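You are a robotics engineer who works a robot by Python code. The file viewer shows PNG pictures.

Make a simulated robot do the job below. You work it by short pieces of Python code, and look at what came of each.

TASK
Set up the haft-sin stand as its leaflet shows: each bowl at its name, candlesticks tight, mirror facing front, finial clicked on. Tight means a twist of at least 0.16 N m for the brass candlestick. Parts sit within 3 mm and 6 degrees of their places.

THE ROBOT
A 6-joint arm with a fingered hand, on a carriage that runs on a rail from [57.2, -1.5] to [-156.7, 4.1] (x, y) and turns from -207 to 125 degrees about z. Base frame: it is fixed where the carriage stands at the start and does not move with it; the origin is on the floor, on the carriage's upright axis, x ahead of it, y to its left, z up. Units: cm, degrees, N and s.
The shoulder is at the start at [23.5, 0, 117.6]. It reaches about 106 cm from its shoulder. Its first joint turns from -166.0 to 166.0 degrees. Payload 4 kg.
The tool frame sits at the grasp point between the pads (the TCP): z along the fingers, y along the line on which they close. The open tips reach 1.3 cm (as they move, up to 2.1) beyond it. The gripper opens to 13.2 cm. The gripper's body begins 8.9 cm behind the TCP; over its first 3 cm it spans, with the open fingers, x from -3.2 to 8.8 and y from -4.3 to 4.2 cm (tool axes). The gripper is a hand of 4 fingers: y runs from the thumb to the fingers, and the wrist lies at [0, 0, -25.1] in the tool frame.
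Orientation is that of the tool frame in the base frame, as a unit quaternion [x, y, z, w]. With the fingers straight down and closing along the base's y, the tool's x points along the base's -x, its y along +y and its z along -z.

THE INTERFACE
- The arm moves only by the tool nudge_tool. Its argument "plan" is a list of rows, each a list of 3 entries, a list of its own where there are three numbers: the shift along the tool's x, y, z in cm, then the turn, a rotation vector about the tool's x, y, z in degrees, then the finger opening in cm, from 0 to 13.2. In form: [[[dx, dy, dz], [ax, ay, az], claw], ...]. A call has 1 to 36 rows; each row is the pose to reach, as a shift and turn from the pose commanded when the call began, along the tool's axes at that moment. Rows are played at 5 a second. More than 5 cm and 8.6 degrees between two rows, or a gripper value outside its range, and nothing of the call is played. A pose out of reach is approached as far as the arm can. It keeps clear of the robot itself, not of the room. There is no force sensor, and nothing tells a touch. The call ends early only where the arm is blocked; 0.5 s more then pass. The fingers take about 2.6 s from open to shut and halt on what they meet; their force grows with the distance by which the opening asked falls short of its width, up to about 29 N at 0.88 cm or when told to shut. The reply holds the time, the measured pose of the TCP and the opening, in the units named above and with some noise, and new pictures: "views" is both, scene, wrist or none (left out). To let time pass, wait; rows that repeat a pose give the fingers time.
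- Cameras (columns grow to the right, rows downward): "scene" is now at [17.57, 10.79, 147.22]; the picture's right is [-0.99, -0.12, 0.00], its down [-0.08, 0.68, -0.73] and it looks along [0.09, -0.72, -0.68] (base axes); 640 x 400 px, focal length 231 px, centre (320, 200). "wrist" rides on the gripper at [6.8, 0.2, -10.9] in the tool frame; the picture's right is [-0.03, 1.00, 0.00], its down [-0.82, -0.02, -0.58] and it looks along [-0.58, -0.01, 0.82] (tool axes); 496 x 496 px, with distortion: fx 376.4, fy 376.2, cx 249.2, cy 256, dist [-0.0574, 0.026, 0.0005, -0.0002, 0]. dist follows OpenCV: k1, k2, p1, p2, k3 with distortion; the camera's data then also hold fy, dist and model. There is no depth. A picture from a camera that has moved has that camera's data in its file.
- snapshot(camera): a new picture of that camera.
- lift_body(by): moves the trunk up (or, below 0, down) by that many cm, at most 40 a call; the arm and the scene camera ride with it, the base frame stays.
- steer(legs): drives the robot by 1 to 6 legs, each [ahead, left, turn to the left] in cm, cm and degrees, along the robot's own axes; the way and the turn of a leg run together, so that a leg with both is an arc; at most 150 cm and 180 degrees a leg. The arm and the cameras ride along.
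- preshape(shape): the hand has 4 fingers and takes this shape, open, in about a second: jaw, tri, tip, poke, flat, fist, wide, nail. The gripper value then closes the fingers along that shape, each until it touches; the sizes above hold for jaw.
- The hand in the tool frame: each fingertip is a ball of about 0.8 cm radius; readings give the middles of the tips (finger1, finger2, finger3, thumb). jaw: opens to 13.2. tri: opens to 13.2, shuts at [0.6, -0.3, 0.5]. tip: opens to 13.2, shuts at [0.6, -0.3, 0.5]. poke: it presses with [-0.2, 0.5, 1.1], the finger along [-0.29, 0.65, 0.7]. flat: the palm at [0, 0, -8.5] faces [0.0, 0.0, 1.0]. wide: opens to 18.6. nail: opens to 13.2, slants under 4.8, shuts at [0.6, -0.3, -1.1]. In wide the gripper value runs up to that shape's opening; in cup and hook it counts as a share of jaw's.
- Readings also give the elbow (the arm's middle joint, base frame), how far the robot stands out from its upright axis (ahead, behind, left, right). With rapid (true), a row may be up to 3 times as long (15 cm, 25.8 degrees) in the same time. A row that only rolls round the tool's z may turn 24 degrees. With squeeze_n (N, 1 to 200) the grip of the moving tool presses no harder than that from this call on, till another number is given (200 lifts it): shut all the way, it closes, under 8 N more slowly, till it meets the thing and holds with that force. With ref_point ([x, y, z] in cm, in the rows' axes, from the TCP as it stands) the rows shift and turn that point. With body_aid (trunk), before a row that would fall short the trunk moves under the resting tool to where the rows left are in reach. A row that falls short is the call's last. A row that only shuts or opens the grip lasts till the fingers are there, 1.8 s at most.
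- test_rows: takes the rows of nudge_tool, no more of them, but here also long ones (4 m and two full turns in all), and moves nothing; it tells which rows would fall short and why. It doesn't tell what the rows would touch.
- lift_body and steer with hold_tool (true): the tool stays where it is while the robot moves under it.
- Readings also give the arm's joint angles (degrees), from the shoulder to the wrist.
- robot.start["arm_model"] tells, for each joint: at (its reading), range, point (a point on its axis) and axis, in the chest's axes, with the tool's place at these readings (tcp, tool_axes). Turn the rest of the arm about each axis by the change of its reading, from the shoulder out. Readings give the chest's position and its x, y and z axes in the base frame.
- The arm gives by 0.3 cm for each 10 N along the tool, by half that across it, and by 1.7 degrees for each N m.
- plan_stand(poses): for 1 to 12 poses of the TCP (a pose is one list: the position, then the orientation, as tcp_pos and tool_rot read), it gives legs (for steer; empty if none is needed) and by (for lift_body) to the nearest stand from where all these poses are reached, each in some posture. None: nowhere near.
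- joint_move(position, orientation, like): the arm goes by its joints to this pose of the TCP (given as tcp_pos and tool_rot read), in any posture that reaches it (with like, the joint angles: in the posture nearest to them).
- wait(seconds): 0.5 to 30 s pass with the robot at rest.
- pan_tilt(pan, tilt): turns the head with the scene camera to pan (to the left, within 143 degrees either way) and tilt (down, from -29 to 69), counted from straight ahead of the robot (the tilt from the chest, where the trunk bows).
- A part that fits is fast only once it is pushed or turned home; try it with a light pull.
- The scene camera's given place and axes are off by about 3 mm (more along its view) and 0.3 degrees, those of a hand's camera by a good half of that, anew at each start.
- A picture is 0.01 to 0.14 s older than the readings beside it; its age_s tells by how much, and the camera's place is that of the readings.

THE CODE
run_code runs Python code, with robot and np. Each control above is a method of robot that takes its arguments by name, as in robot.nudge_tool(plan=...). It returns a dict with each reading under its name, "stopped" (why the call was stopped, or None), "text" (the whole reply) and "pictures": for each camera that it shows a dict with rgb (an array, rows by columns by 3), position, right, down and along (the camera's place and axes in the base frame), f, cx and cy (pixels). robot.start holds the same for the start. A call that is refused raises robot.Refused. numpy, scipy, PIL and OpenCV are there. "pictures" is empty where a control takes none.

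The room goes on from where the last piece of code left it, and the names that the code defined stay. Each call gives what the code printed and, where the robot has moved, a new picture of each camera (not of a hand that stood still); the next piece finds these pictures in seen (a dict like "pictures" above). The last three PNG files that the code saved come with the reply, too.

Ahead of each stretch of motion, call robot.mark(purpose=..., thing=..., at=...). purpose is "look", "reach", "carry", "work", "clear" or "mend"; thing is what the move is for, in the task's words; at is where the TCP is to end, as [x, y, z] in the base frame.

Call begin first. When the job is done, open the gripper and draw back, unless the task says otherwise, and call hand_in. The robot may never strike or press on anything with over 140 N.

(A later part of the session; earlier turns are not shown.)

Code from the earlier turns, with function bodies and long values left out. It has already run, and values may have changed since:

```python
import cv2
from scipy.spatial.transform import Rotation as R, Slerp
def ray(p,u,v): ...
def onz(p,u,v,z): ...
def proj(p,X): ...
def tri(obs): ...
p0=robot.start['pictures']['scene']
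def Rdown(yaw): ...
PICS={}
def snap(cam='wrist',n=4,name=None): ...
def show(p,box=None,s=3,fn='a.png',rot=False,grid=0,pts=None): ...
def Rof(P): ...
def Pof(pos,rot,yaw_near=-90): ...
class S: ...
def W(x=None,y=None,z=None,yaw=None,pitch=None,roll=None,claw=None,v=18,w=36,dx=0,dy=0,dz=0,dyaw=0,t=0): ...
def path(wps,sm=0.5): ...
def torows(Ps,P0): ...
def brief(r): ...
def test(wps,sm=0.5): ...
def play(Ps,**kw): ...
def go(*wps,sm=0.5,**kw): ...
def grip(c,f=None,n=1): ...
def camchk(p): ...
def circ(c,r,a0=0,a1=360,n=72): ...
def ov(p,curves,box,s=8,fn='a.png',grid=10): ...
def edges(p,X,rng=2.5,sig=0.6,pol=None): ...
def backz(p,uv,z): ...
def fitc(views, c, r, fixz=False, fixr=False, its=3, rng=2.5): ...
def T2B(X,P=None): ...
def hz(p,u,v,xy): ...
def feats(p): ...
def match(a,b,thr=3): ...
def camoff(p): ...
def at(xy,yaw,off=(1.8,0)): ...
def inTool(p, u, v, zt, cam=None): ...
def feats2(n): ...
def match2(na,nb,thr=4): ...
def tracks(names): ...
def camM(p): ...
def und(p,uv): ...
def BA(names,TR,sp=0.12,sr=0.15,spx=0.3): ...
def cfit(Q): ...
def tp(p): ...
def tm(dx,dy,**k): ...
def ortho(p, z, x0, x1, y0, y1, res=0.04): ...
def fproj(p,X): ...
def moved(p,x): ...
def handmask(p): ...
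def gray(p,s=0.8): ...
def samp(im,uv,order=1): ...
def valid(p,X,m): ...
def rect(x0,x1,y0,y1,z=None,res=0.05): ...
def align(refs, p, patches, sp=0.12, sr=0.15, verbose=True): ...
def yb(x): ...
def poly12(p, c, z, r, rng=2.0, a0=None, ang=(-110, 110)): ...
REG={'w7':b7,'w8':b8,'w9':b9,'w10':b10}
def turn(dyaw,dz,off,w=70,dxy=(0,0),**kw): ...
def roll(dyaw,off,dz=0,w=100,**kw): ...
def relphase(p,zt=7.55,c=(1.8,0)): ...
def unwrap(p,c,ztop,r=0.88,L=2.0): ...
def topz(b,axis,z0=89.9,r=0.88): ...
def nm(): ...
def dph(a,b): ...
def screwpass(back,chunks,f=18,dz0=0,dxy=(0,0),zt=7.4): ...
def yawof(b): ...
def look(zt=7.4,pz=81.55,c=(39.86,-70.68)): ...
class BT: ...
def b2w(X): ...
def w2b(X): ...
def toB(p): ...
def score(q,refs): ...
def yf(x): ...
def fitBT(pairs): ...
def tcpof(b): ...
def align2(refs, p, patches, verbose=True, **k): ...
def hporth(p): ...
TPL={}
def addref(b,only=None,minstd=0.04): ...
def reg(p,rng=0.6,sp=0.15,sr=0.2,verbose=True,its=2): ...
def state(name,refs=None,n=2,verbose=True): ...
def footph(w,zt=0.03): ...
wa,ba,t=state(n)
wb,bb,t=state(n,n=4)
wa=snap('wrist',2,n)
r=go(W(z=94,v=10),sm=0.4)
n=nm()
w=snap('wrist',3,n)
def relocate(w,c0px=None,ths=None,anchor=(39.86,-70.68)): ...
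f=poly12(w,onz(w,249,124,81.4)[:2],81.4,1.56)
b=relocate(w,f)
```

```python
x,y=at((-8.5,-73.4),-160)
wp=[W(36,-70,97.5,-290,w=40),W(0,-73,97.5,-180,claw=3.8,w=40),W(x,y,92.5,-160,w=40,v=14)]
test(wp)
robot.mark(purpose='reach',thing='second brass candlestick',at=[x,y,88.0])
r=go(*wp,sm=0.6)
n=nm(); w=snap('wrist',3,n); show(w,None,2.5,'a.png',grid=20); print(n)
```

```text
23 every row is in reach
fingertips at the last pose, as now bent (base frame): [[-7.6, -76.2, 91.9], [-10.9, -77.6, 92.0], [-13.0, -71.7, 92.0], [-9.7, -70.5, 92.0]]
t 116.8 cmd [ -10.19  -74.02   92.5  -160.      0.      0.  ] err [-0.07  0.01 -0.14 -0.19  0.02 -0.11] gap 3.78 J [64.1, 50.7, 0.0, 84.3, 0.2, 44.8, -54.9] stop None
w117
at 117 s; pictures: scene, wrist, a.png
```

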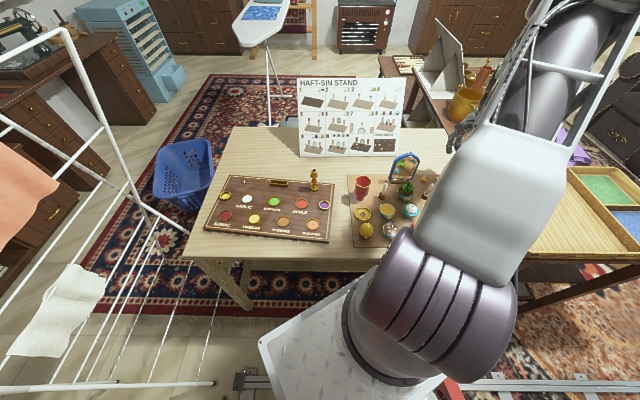

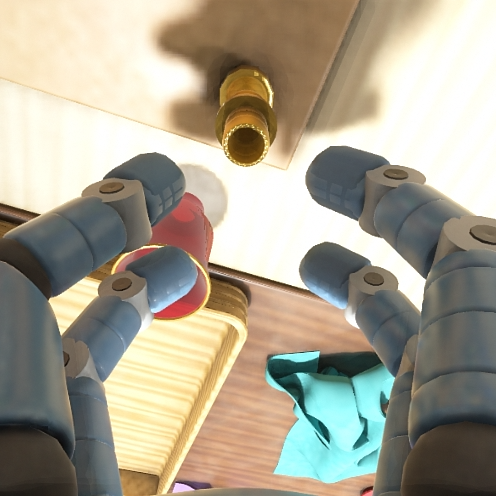

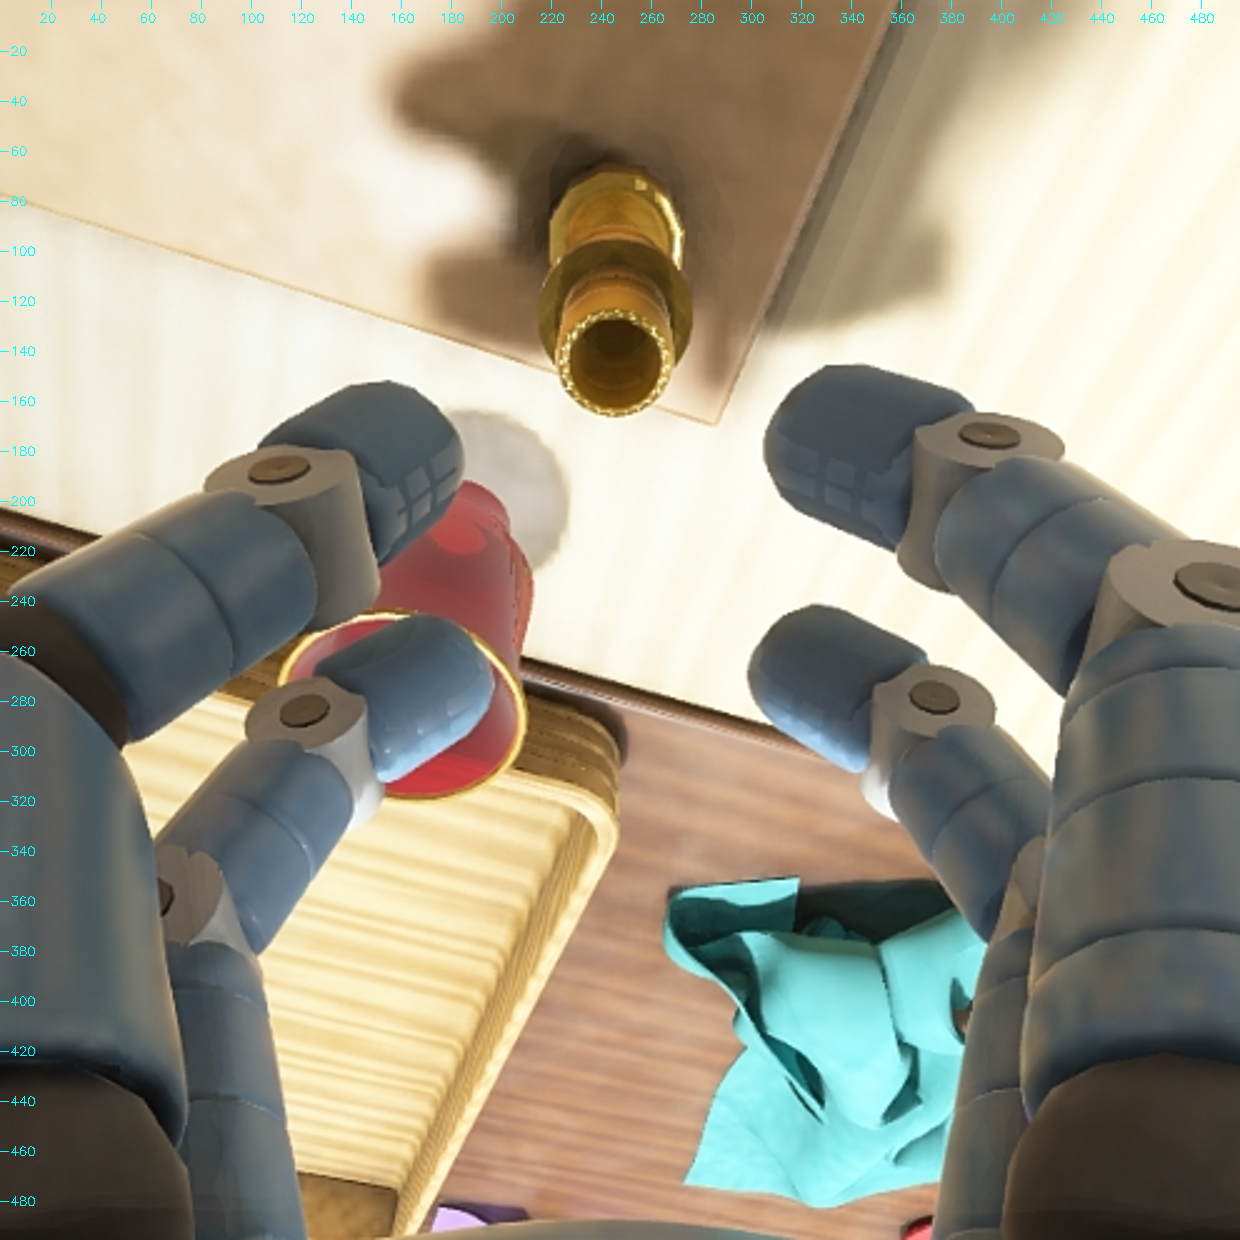

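```python
def tcirc(w,c,zt,r,a0=0,a1=360,fixz=True,fixr=False,rng=2.5):
    # circle fit in the tool frame; angles from tool +x (toward the camera)
    x=fitc([(tp(w),a0,a1)],[c[0],-c[1],-zt],r,fixz=fixz,fixr=fixr,rng=rng); return np.array([x[0],-x[1],-x[2],x[3]])
def tov(w,cs,box,s=8,fn='a.png'):
    ov(tp(w),[circ([c[0],-c[1],-c[2]],c[3]) for c in cs],box,s,fn)
for zt in (3.5,3.75,4.0):
    q=inTool(w,245.3,144.5,zt); print(q,tcirc(w,q,zt,0.88,70,290),relphase(w,zt+8.15,inTool(w,246,94,zt+8.15)[:2]))
print('ref w17',tcirc(PICS['w17'],inTool(w,248,193.2,-0.55),-0.55,0.88,70,290),relphase(PICS['w17'],7.6))
show(w,(200,55,290,175),9,'a.png',grid=10)
```

```text
circle [ 2.02  0.02 -3.5   0.93] mad 0.005 n [69]
[ 1.98 -0.03  3.5 ] [ 2.02 -0.02  3.5   0.92] [ 2.15 -0.06 10.25  1.54  0.01]
circle [ 1.94  0.03 -3.75  0.94] mad 0.006 n [69]
[ 1.9  -0.03  3.75] [ 1.94 -0.03  3.75  0.94] [ 2.1  -0.06 10.3   1.56  0.03]
circle [ 1.85  0.03 -4.    0.96] mad 0.005 n [69]
[ 1.81 -0.04  4.  ] [ 1.85 -0.03  4.    0.96] [ 1.99 -0.08 12.4   1.57  0.02]
circle [ 1.85 -0.09  0.55  0.93] mad 0.011 n [64]
ref w17 [ 1.85  0.09 -0.55  0.92] [ 1.84  0.06 22.28  1.56  0.01]
at 117 s; pictures: a.png
```

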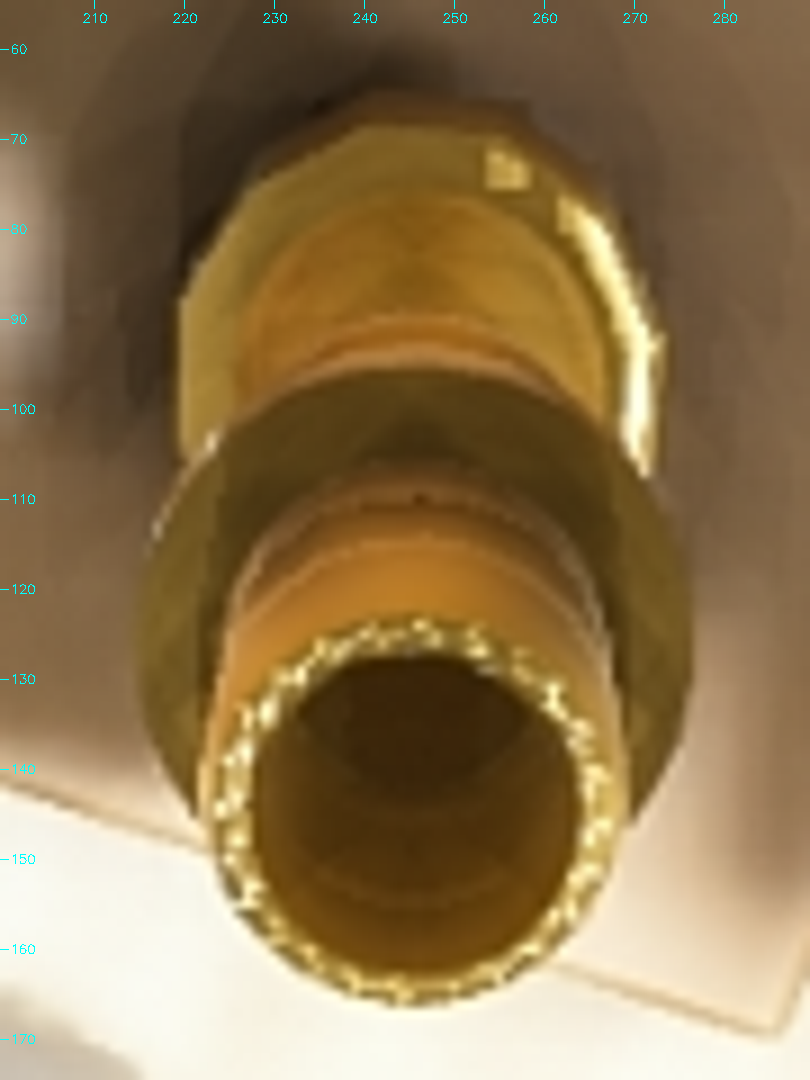

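```python
r=go(tm(0.23,-0.03,dz=-1.5,v=7),W(z=88.25,v=6),sm=0.4)
n=nm(); w=snap('wrist',3,n)
for zt in (-0.8,-0.6,-0.4):
    q=inTool(w,246,194,zt); print(tcirc(w,q,zt,0.92,70,290,rng=4),relphase(w,zt+8.15))
show(w,(170,30,330,240),6,'a.png',grid=10)
```

```text
t 118.2 cmd [  -9.99  -73.91   88.25 -160.      0.      0.  ] err [-0.18  0.02 -0.22 -0.42 -0.09 -0.13] gap 3.78 J [64.0, 54.3, 0.0, 84.6, 0.2, 40.9, -54.8] stop None
circle [ 1.92 -0.1   0.8   0.88] mad 0.007 n [67]
[ 1.92  0.1  -0.8   0.88] [1.83 0.03 9.29 1.53 0.01]
circle [ 1.81 -0.1   0.6   0.89] mad 0.006 n [69]
[ 1.81  0.1  -0.6   0.89] [1.79 0.02 9.36 1.54 0.01]
circle [ 1.64 -0.04  0.4   0.82] mad 0.013 n [56]
[ 1.64  0.04 -0.4   0.82] [1.74 0.02 8.55 1.56 0.01]
at 118 s; pictures: scene, wrist, a.png
```

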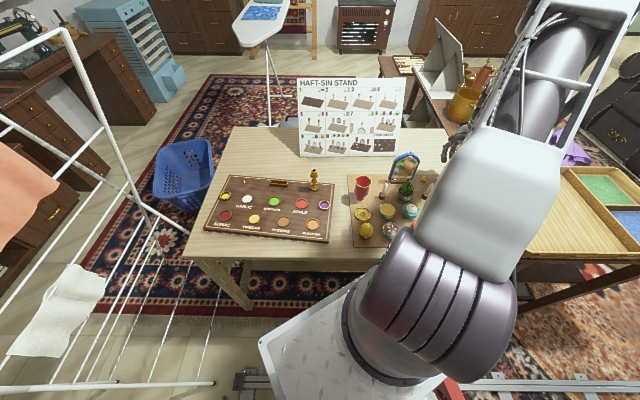

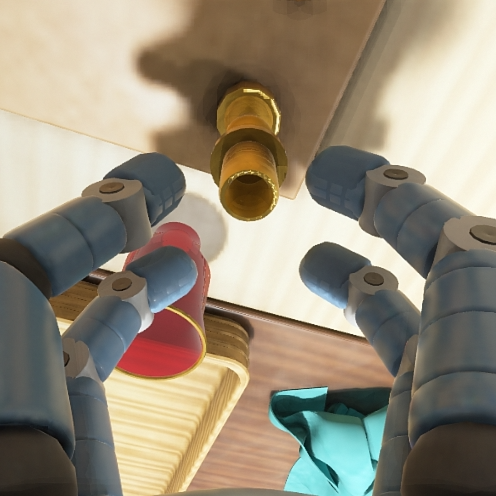

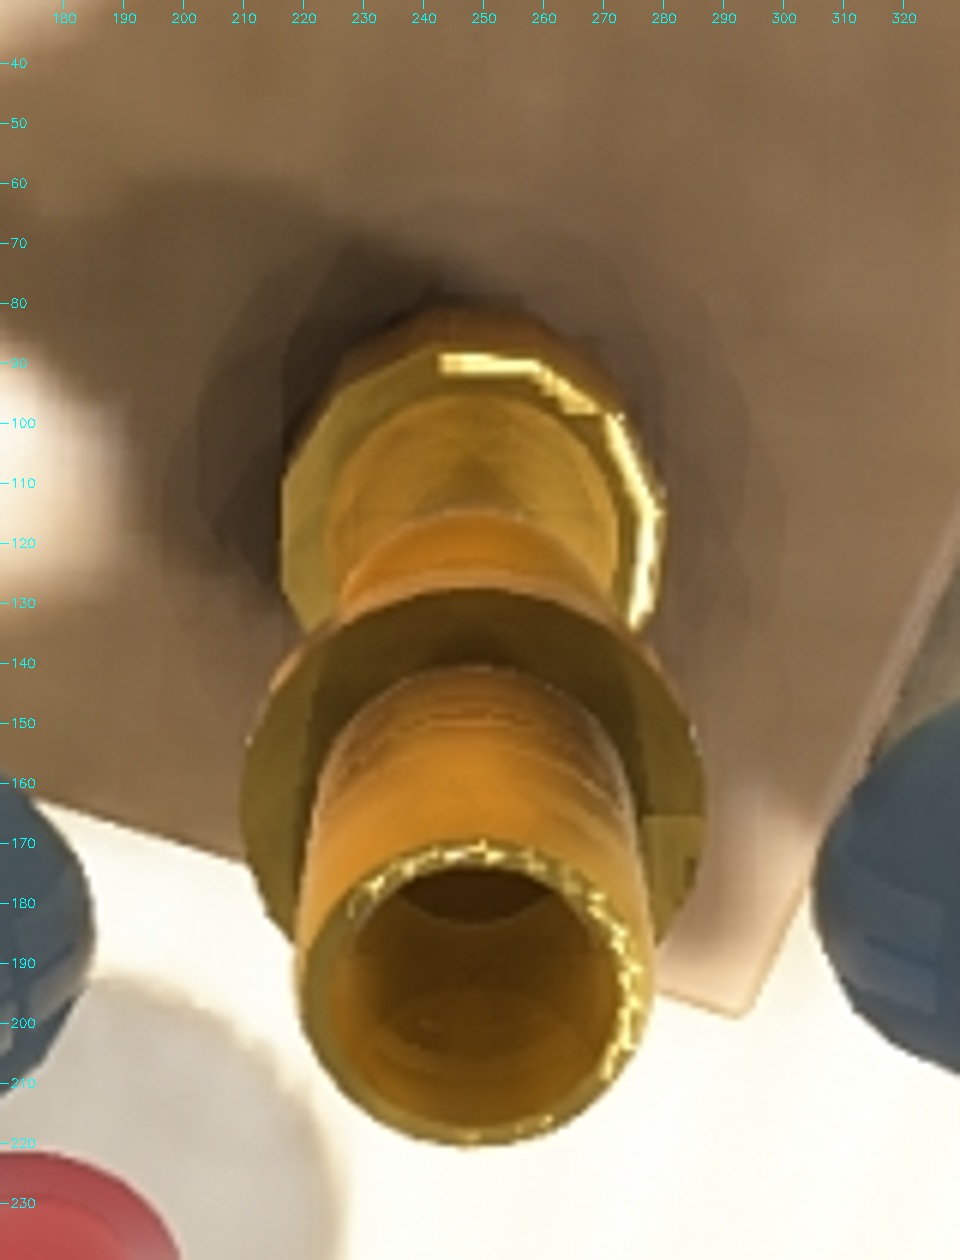

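```python
r=grip(0,10,n=6)
n=nm(); w=snap('wrist',2,n); print(relphase(w,7.6))
ST2=np.array([66.87,-71.84,0]); sw=b2w(ST2); print(sw)
x,y=at(sw[:2],21,(1.8+2.4,0))
wp=[W(z=94,v=10),W(-3,-76,103.5,-140,v=14,w=38),W(45,-76,103.5,-35,v=19,w=40),W(x,y,97,21,v=17,w=40),W(z=91.6,v=9)]
test(wp,0.6)
robot.mark(purpose='carry',thing='second brass candlestick to its stud',at=[sw[0]+1.7,sw[1]+0.6,89.6])
r=go(*wp,sm=0.6); print(r['fingertips'])
n=nm(); w,b,t=state(n,n=3); show(w,(170,30,330,240),6,'a.png',grid=10); print(relphase(w,7.6))
```

```text
t 120.4 cmd [  -9.99  -73.91   88.25 -160.      0.      0.  ] err [-0.18  0.03 -0.25 -0.42  0.02 -0.11] gap 0.97 J [64.0, 54.3, 0.0, 84.7, 0.2, 40.9, -54.7] stop None
tips [[1.83, 1.39, 0.47], [-1.82, 0.56, 0.39], [-1.76, -0.63, 0.39], [1.82, -1.39, 0.44]]
[ 1.82 -0.08  6.79  1.57  0.01]
[ 67.53 -73.11   0.  ]
35 would fall short: row 32, 33, 34, 35 (row 32: joint 6 at its end (1 is at the shoulder); short by 0.2 cm and 26.0 degrees; another posture of the arm reaches the last pose; with body_aid the robot looks for a place from which the rows are in reach)
fingertips at the last pose, as now bent (base frame): [[69.2, -70.9, 91.0], [72.8, -70.5, 91.1], [73.2, -71.5, 91.1], [70.2, -73.6, 91.0]]
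t 127.9 cmd [ 71.46 -71.6   91.6   21.     0.     0.  ] err [-0.28  0.11 -0.04 -0.02  0.13 -0.09] gap 0.95 J [-12.0, 54.4, 0.0, 77.8, 0.3, 47.7, -160.1] stop None
[[1.83, 1.39, 0.47], [-1.82, 0.56, 0.39], [-1.76, -0.63, 0.39], [1.82, -1.39, 0.44]]
reg [ 0.08  0.06 -0.01 -0.01 -0.07  0.15] n 16 inl 16 sd [0.07 0.07 0.04 0.17 0.17 0.1 ]
w120 tcp(board) [ 70.57 -69.89  91.59] world minus cmd [-0.07  0.13 -0.01]
[ 1.88 -0.08  7.18  1.56  0.01]
at 128 s; pictures: scene, wrist, a.png
```

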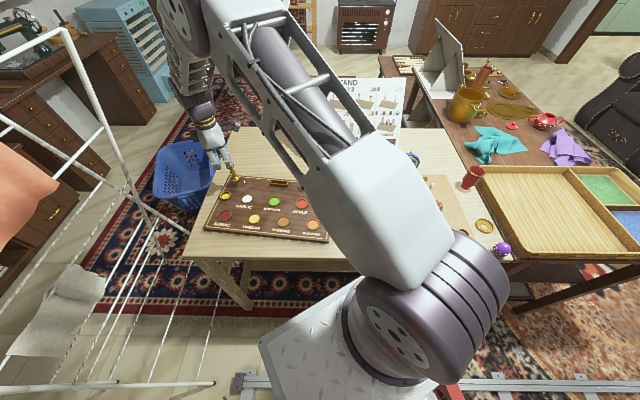

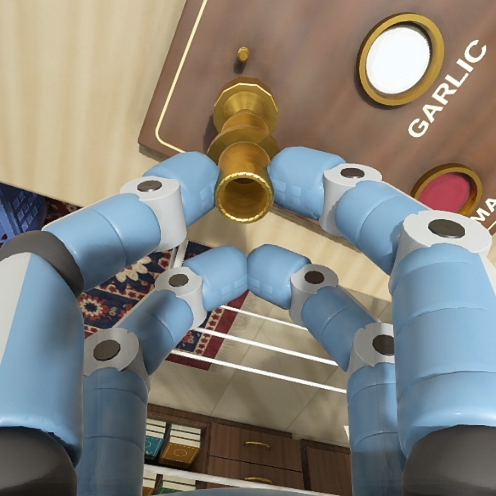

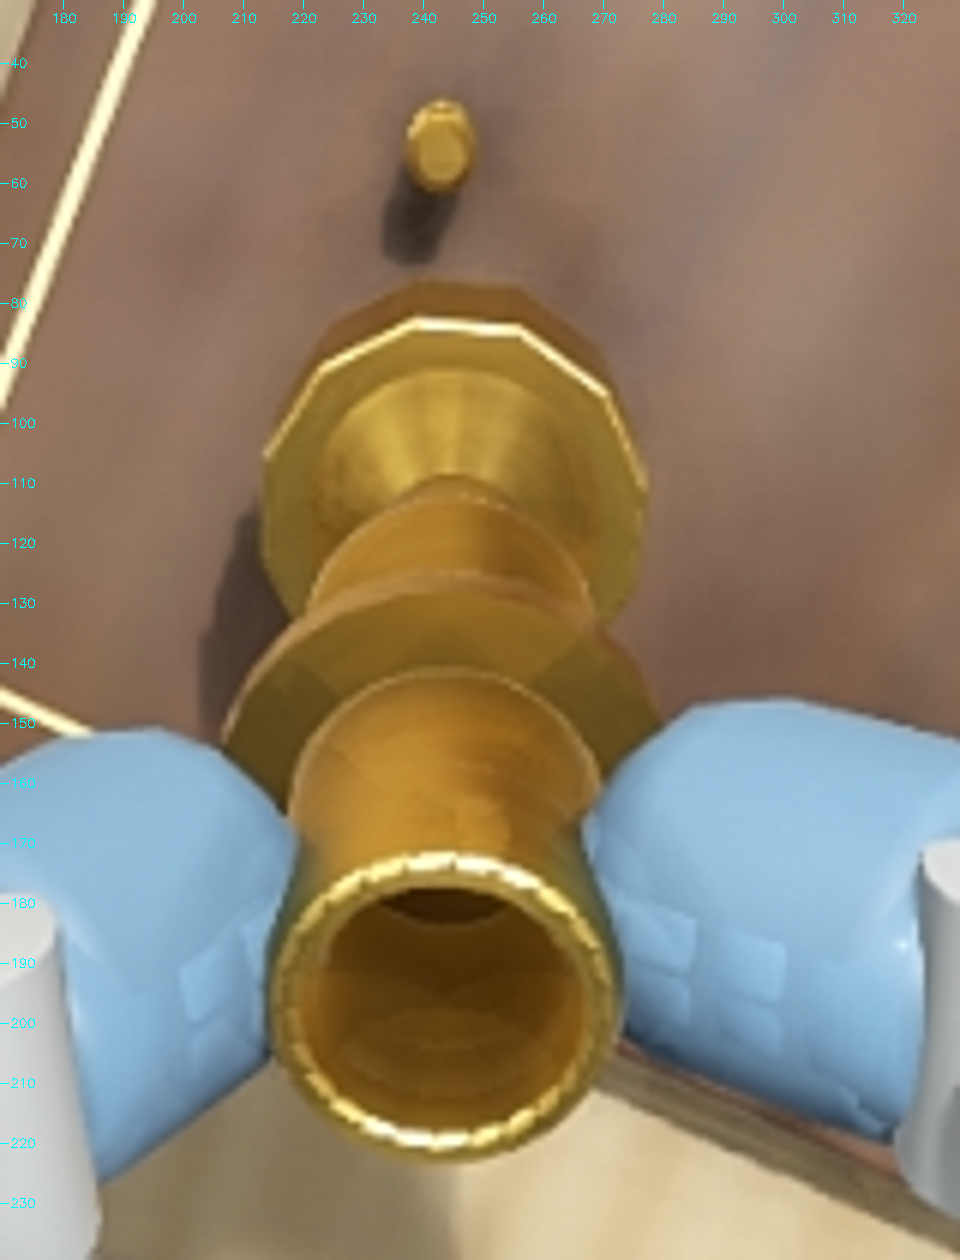

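```python
V=[(213.3,105.5),(222.7,91),(238.5,82.3),(256,83.3),(270.7,94.3),(277.5,110),(276,127)]
cf=cfit([inTool(w,u,v,7.6) for u,v in V]); print(cf, relphase(w,7.6,cf[0][:2]))
print('top',tcirc(w,inTool(w,243.7,197,-0.55),-0.55,0.92,110,250))
print('bottom',inTool(w,239,76,9.1),inTool(w,255,77,9.1))
print('stud',inTool(w,242.8,55,t[2]-81.25)); ST2=onz(b,242.8,55,81.25); print(ST2, addref(b)); b120=b
```

```text
(array([ 1.96, -0.07,  1.58]), array([ 0.01, -0.02, -0.  ,  0.01, -0.  , -0.01,  0.  ])) [ 1.97 -0.08  8.57  1.57  0.01]
circle [1.75 0.04 0.55 0.91] mad 0.014 n [39]
top [ 1.75 -0.04 -0.55  0.91]
bottom [ 3.54 -0.34  9.1 ] [3.47 0.45 9.1 ]
stud [ 4.32 -0.14 10.34]
[ 66.81 -71.89  81.25] 5
at 128 s; pictures: none, as the robot has not moved
```

```python
r=go(tm(2.32,-0.05,dz=-0.5,v=4),W(z=90.6,v=2),sm=0.3)
n=nm(); w,b,t=state(n,n=3); q=relphase(w,7.6,(1.97,-0.08)); print(q)
f=poly12(b,ST2[:2],t[2]-7.6,1.56); print(f,ST2)
show(w,None,2,'a.png',grid=20)
```

```text
t 129.4 cmd [ 69.31 -72.48  90.6   21.     0.     0.  ] err [-0.26  0.11 -0.03 -0.02  0.13 -0.09] gap 0.92 J [-10.2, 54.5, 0.0, 79.6, 0.3, 45.9, -161.9] stop None
reg [ 0.09 -0.03 -0.   -0.01 -0.16  0.11] n 14 inl 13 sd [0.07 0.07 0.05 0.17 0.16 0.15]
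w121 tcp(board) [ 68.53 -70.91  90.55] world minus cmd [-0.05  0.16 -0.05]
[ 1.94 -0.13 24.75  1.56  0.03]
[ 66.81 -71.9   19.03   1.55   0.03] [ 66.81 -71.89  81.25]
at 129 s; pictures: scene, wrist, a.png
```

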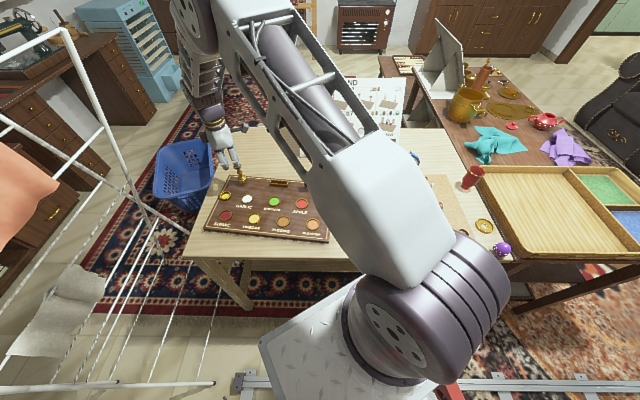

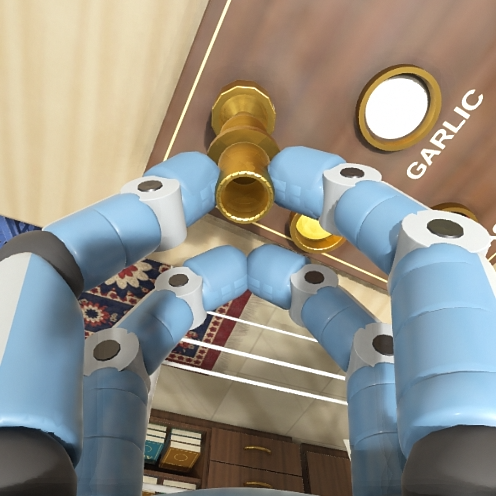

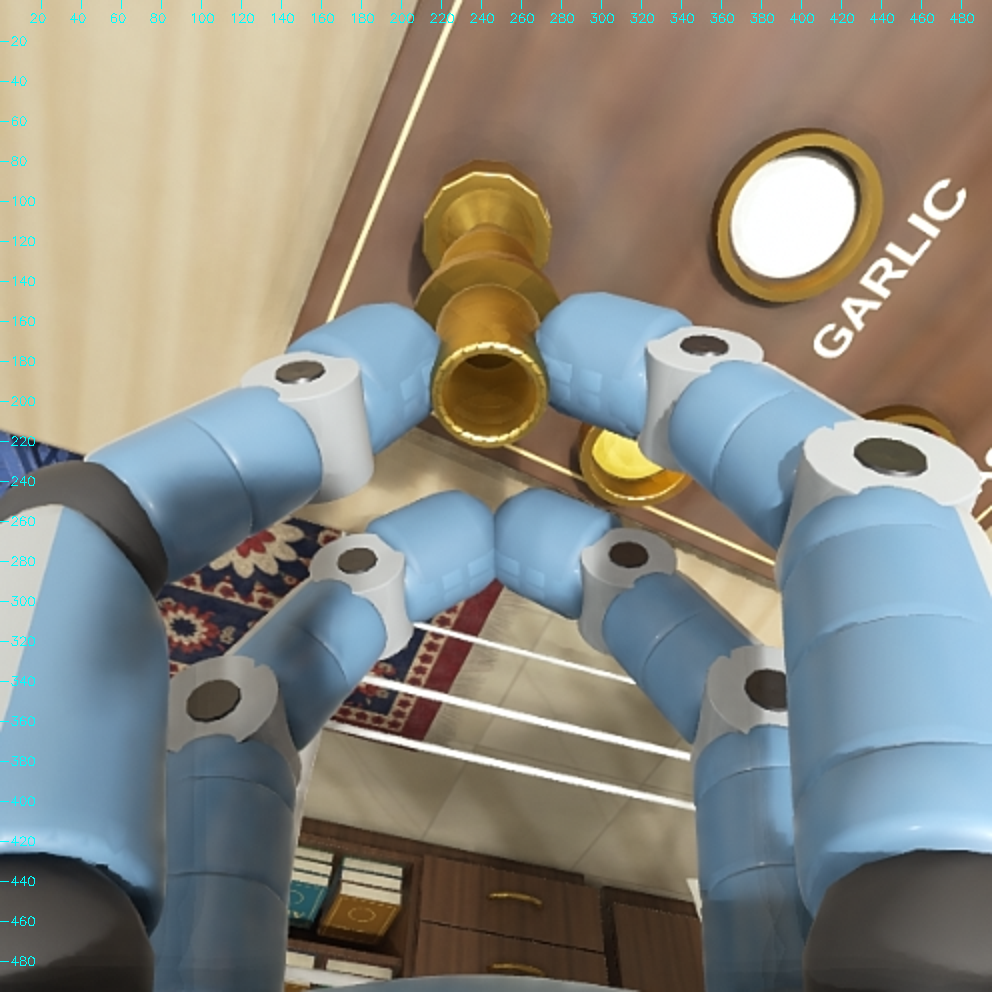

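```python
_poly12=poly12
def poly12(p,c,z,r,rng=2.0,ang=(-110,110)):
    best=None
    for dx,dy in [(0,0),(.12,0),(-.12,0),(0,.12),(0,-.12)]:
        q=_poly12(p,[c[0]+dx,c[1]+dy],z,r,rng,ang=ang); q=_poly12(p,q[:2],z,r,rng,ang=ang)
        k=q[4]+0.2*abs(q[3]-1.565)
        if best is None or k<best[0]: best=(k,q)
    return best[1]
q=relphase(w,7.6,(1.9,-0.12)); print(q); f=poly12(b,ST2[:2],t[2]-7.6,1.56); print(f,ST2)
show(w,(195,65,295,160),10,'a.png',grid=10)
```

```text
[ 1.84 -0.18  9.31  1.58  0.01]
[ 66.99 -71.86   4.97   1.58   0.01] [ 66.81 -71.89  81.25]
at 129 s; pictures: a.png
```

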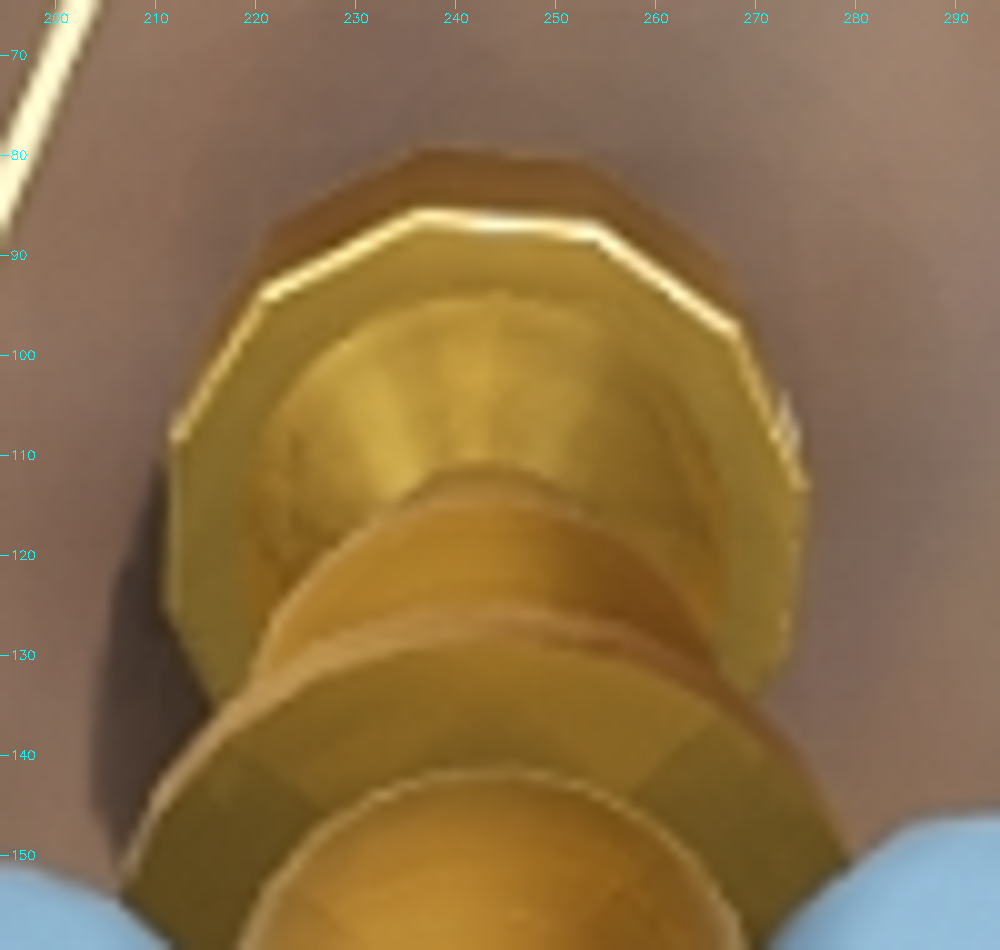

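```python
def bmove(d,**k):
    d=R.from_euler('z',BT.th,degrees=True).apply([d[0],d[1],0]); return W(dx=d[0],dy=d[1],**k)
n=nm(); w,b,t=state(n,n=3); f=poly12(b,ST2[:2],t[2]-7.6,1.56); print(f,relphase(w,7.6,(1.9,-0.12)))
d=ST2[:2]-f[:2]
r=go(bmove(d,dz=-0.05,v=1),W(t=0.3),W(z=89.95,v=1.2),sm=0.2)
n=nm(); w,b,t=state(n,n=3); f=poly12(b,ST2[:2],t[2]-7.6,1.56); print(f,relphase(w,7.6,(1.9,-0.12)))
show(w,(170,30,330,240),6,'a.png',grid=10)
```

```text
reg [ 0.09 -0.03 -0.   -0.01 -0.16  0.11] n 14 inl 13 sd [0.07 0.07 0.05 0.17 0.16 0.15]
w122 tcp(board) [ 68.53 -70.91  90.55] world minus cmd [-0.05  0.16 -0.05]
[ 66.99 -71.86   5.     1.58   0.01] [ 1.84 -0.18  9.34  1.58  0.01]
t 131.1 cmd [ 69.13 -72.49  89.95  21.     0.     0.  ] err [-0.1   0.08  0.31 -0.02 -0.04  0.23] gap 0.96 J [-10.3, 54.7, 0.0, 79.6, -0.2, 45.6, -161.4] stop None
reg [ 0.17  0.09 -0.04  0.05 -0.2   0.1 ] n 14 inl 13 sd [0.07 0.07 0.05 0.17 0.16 0.15]
w123 tcp(board) [ 68.44 -71.03  90.37] world minus cmd [0.04 0.07 0.42]
[ 67.01 -71.88   4.45   1.59   0.01] [ 1.67 -0.1   8.69  1.59  0.01]
at 131 s; pictures: scene, wrist, a.png
```

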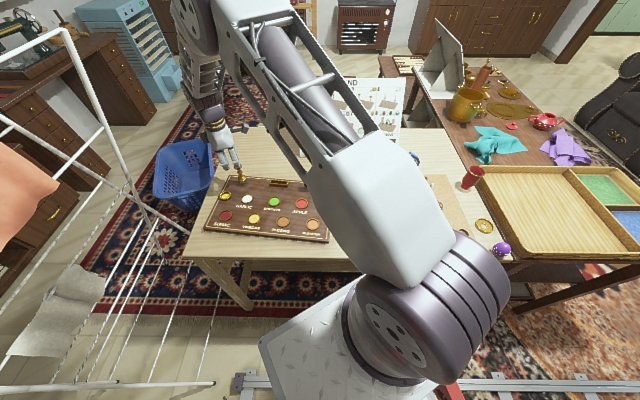

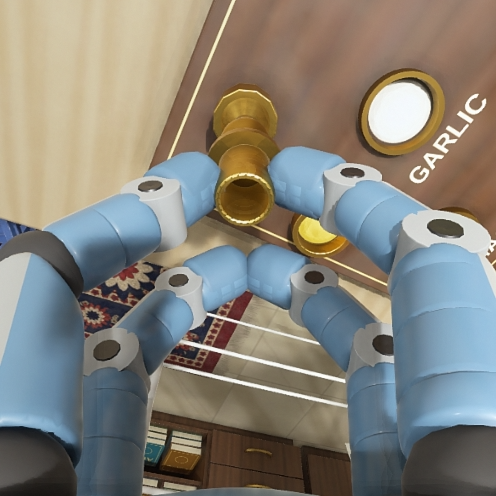

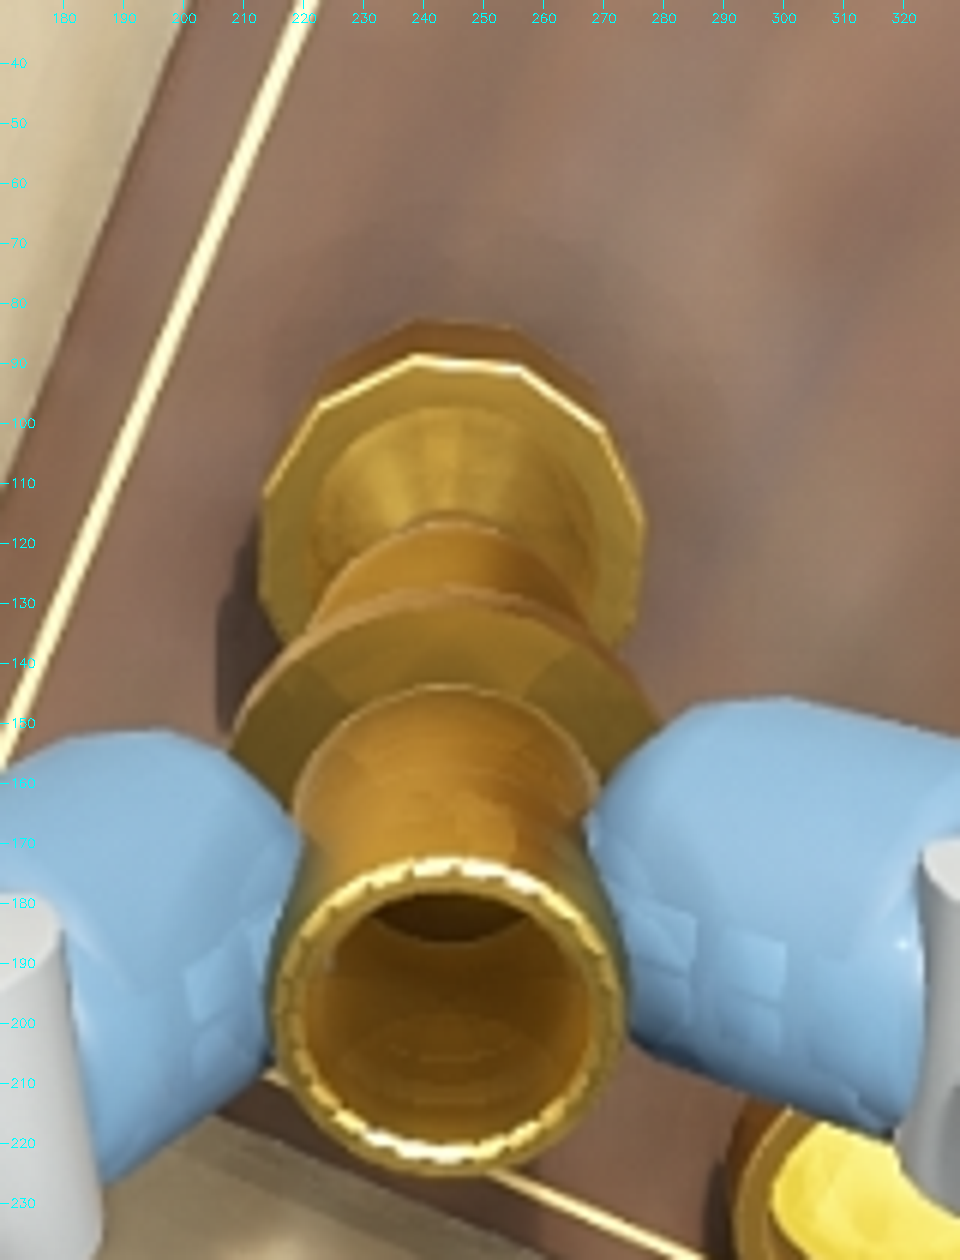

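```python
robot.mark(purpose='work',thing='screw the second brass candlestick onto its stud',at=[sw[0],sw[1],89.2])
r=turn(-60,0.0,(1.8,-0.05),w=36,dxy=(-0.05,0))
n=nm(); w,b,t=state(n,n=3); f=poly12(b,ST2[:2],t[2]-7.6,1.56); print(f,relphase(w,7.6,(1.8,-0.1)))
show(w,(170,30,330,240),6,'a.png',grid=10)
```

```text
t 133.5 cmd [ 68.85 -74.28  89.95 -39.     0.     0.  ] err [-0.34  0.07 -0.02 -0.01  0.07 -0.15] gap 0.94 J [-8.9, 56.4, 0.0, 76.6, 0.1, 47.1, -103.1] stop None
reg [ 0.    0.02 -0.01  0.02  0.06  0.21] n 6 inl 6 sd [0.15 0.08 0.15 0.18 0.2  0.17]
w124 tcp(board) [ 68.03 -72.81  89.87] world minus cmd [-0.23  0.11 -0.08]
[ 66.47 -71.83   4.45   1.55   0.01] [ 1.82 -0.09  9.45  1.57  0.01]
at 134 s; pictures: scene, wrist, a.png
```

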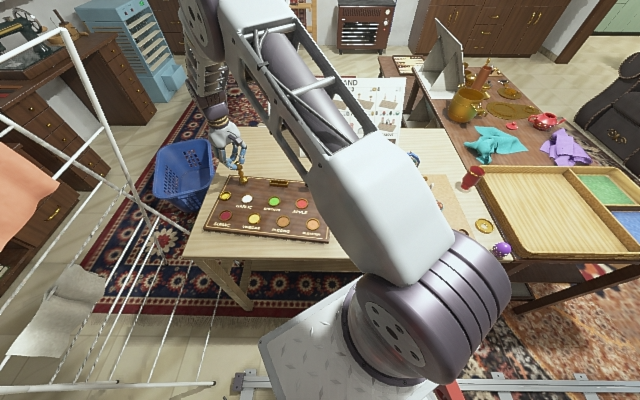

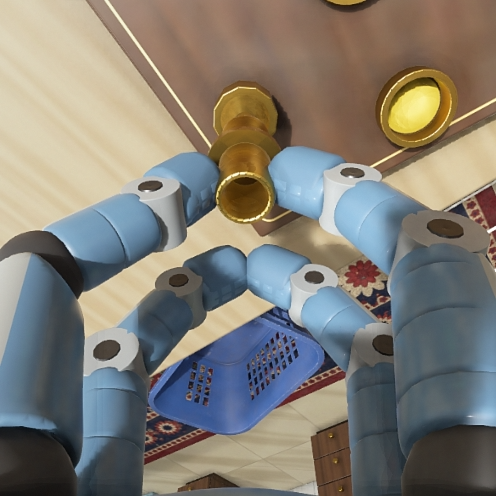

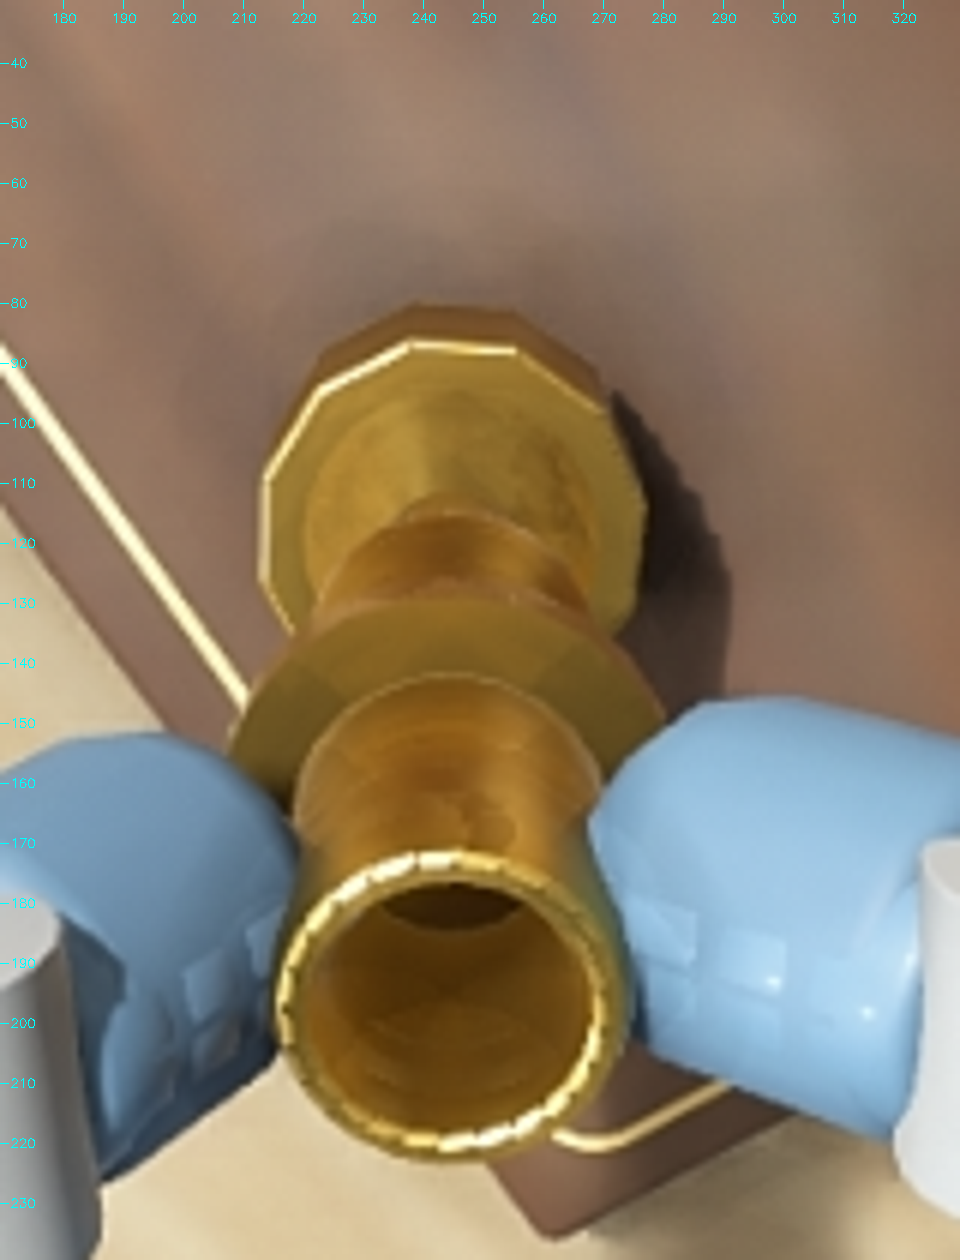

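```python
r=turn(-75,-0.45,(1.8,-0.05),w=42,dxy=(0.1,0))
n=nm(); w,b,t=state(n,n=2); f=poly12(b,ST2[:2],t[2]-7.6,1.56); print(f,relphase(w,7.6,(1.8,-0.1)))
r=turn(-190,-0.05,(1.8,-0.05),w=65,rapid=True)
n=nm(); w,b,t=state(n,n=2); f=poly12(b,ST2[:2],t[2]-7.6,1.56); print(f,relphase(w,7.6,(1.8,-0.1)))
show(w,(170,30,330,240),6,'a.png',grid=10)
```

```text
t 136.1 cmd [  66.83  -74.85   89.5  -114.      0.      0.  ] err [-0.21  0.02 -0.02 -0.08 -0.25  0.38] gap 0.94 J [-7.3, 56.0, 0.0, 78.2, 0.1, 46.2, -29.5] stop None
reg [ 0.3   0.01  0.05 -0.03 -0.19  0.21] n 9 inl 9 sd [0.07 0.08 0.14 0.18 0.18 0.16]
w125 tcp(board) [ 66.34 -73.48  89.56] world minus cmd [0.04 0.16 0.06]
[ 66.83 -71.78  22.07   1.57   0.01] [ 1.73 -0.09 11.32  1.57  0.01]
t 140.0 cmd [  68.48  -71.66   89.45 -304.      0.      0.  ] err [-0.1  -0.16 -0.02 -0.05 -0.15 -0.21] gap 0.91 J [-10.2, 54.4, 0.0, 81.9, -0.3, 43.8, 163.7] stop None
reg [ 0.18  0.1  -0.17 -0.14 -0.05  0.09] n 20 inl 19 sd [0.07 0.05 0.07 0.14 0.18 0.07]
w126 tcp(board) [ 67.79 -70.3   89.25] world minus cmd [ 0.09  0.02 -0.2 ]
[ 66.89 -71.89  11.79   1.58   0.01] [ 1.79 -0.01 10.74  1.59  0.  ]
at 140 s; pictures: scene, wrist, a.png
```

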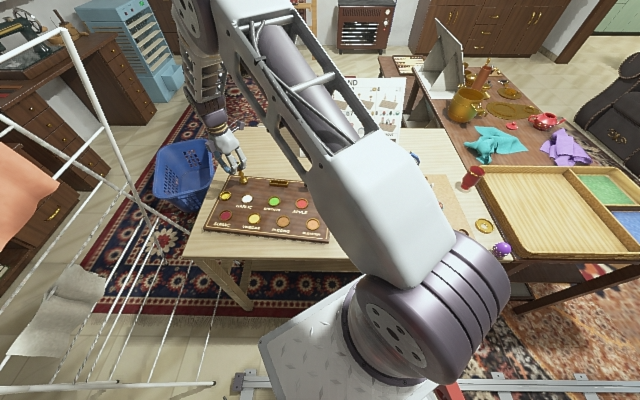

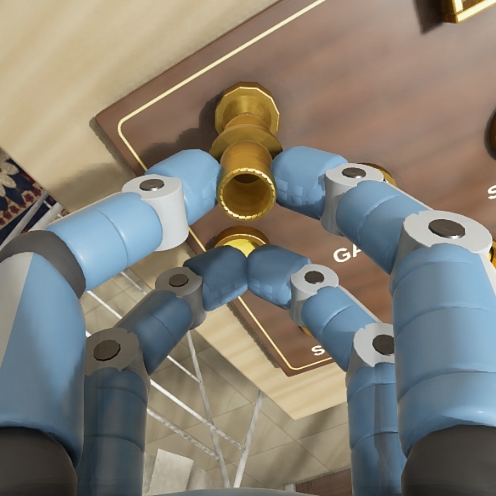

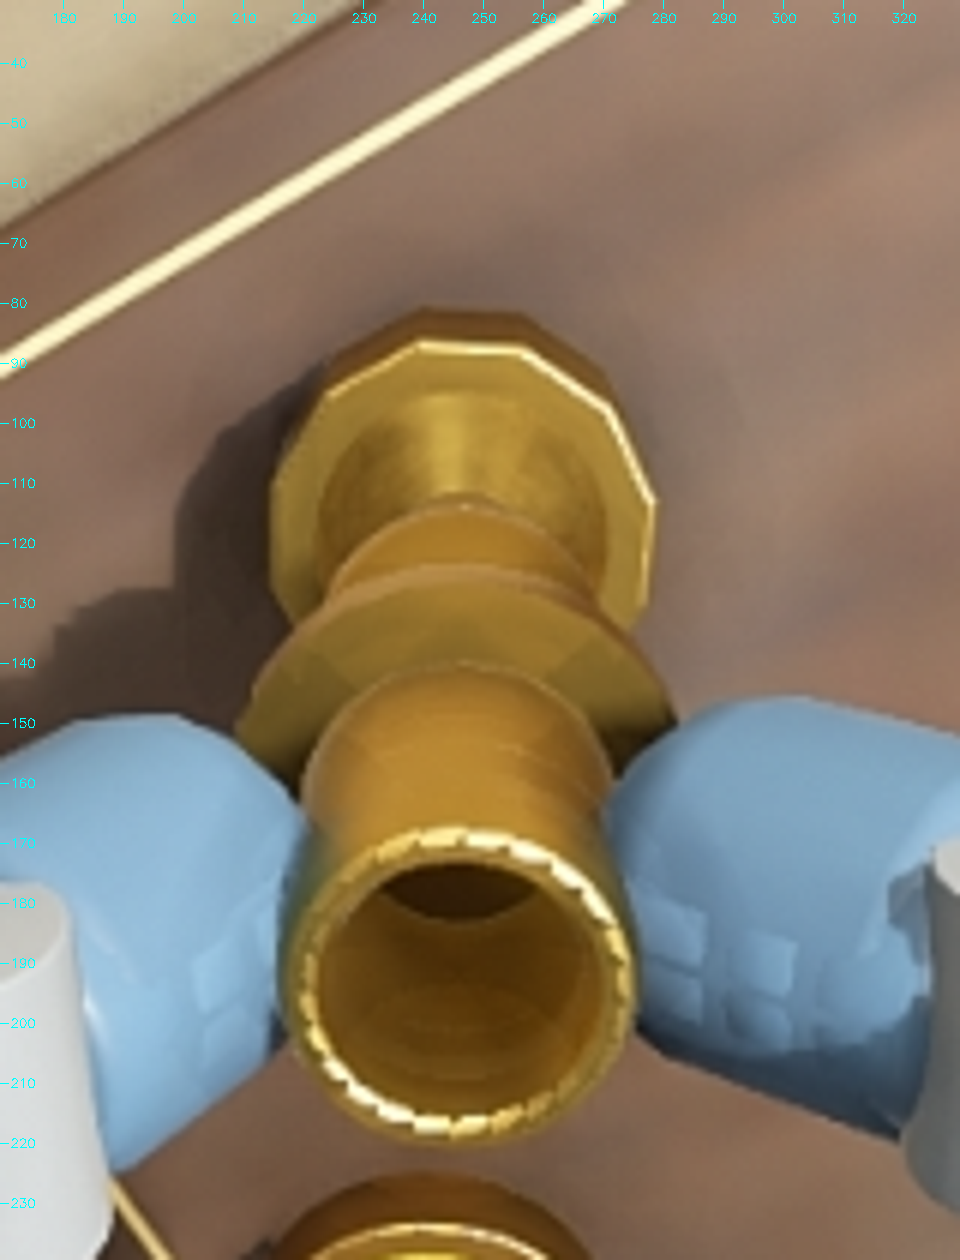

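```python
c=T2B([1.8,0,0])[0][:2]; tgt=b2w([66.87,-71.87,0])[:2]-np.array([0.03,0.08]); print(c,tgt)
print(screwpass(325,[325],f=14,dz0=-0.15,dxy=tgt-c))
n=nm(); w,b,t=state(n,n=2); print(poly12(b,ST2[:2],t[2]-7.45,1.56))
show(w,(170,30,330,240),6,'a.png',grid=10)
```

```text
[ 67.48 -73.16] [ 67.5  -73.22]
t 141.4 cmd [  68.48  -71.66   89.45 -304.      0.      0.  ] err [-0.06 -0.02 -0.01  0.31 -0.19 -0.36] gap 3.09 J [-10.3, 54.4, 0.0, 81.9, -0.3, 43.8, 163.4] stop None
tips [[1.83, 2.26, 0.53], [-1.85, 2.25, 0.49], [-1.81, -2.12, 0.45], [1.92, -2.3, 0.53]]
t 145.2 cmd [ 69.18 -72.57  89.3   21.     0.     0.  ] err [-0.17  0.12 -0.18  0.09  0.    0.  ] gap 3.0 J [-10.2, 55.7, 0.0, 79.3, 0.1, 45.0, -161.8] stop None
t 146.9 cmd [ 69.18 -72.57  89.3   21.     0.     0.  ] err [-0.2   0.12 -0.19 -0.15  0.11  0.02] gap 0.94 J [-10.2, 55.6, 0.0, 79.4, 0.1, 45.0, -161.6] stop None
tips [[1.81, 1.44, 0.51], [-1.8, 0.38, 0.38], [-1.77, -0.64, 0.42], [1.8, -1.37, 0.49]]
start [ 2.   -0.05 16.08  1.57  0.  ]
t 152.2 cmd [  68.51  -71.72   89.21 -304.      0.      0.  ] err [-0.23  0.03 -0.08 -0.21  0.06 -0.36] gap 0.87 J [-10.2, 54.7, 0.0, 81.8, 0.0, 44.0, 163.4] stop None
w128 [ 1.93 -0.1  22.73  1.58  0.  ] lag 6.6 [1.81, 1.44, 0.51] [1.8, -1.37, 0.49]
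False
reg [ 0.15 -0.03  0.03 -0.08 -0.08  0.02] n 20 inl 19 sd [0.07 0.05 0.07 0.14 0.18 0.07]
w129 tcp(board) [ 67.69 -70.22  89.21] world minus cmd [-0.02  0.17 -0.  ]
[ 66.82 -71.91  23.74   1.58   0.01]
at 152 s; pictures: scene, wrist, a.png
```

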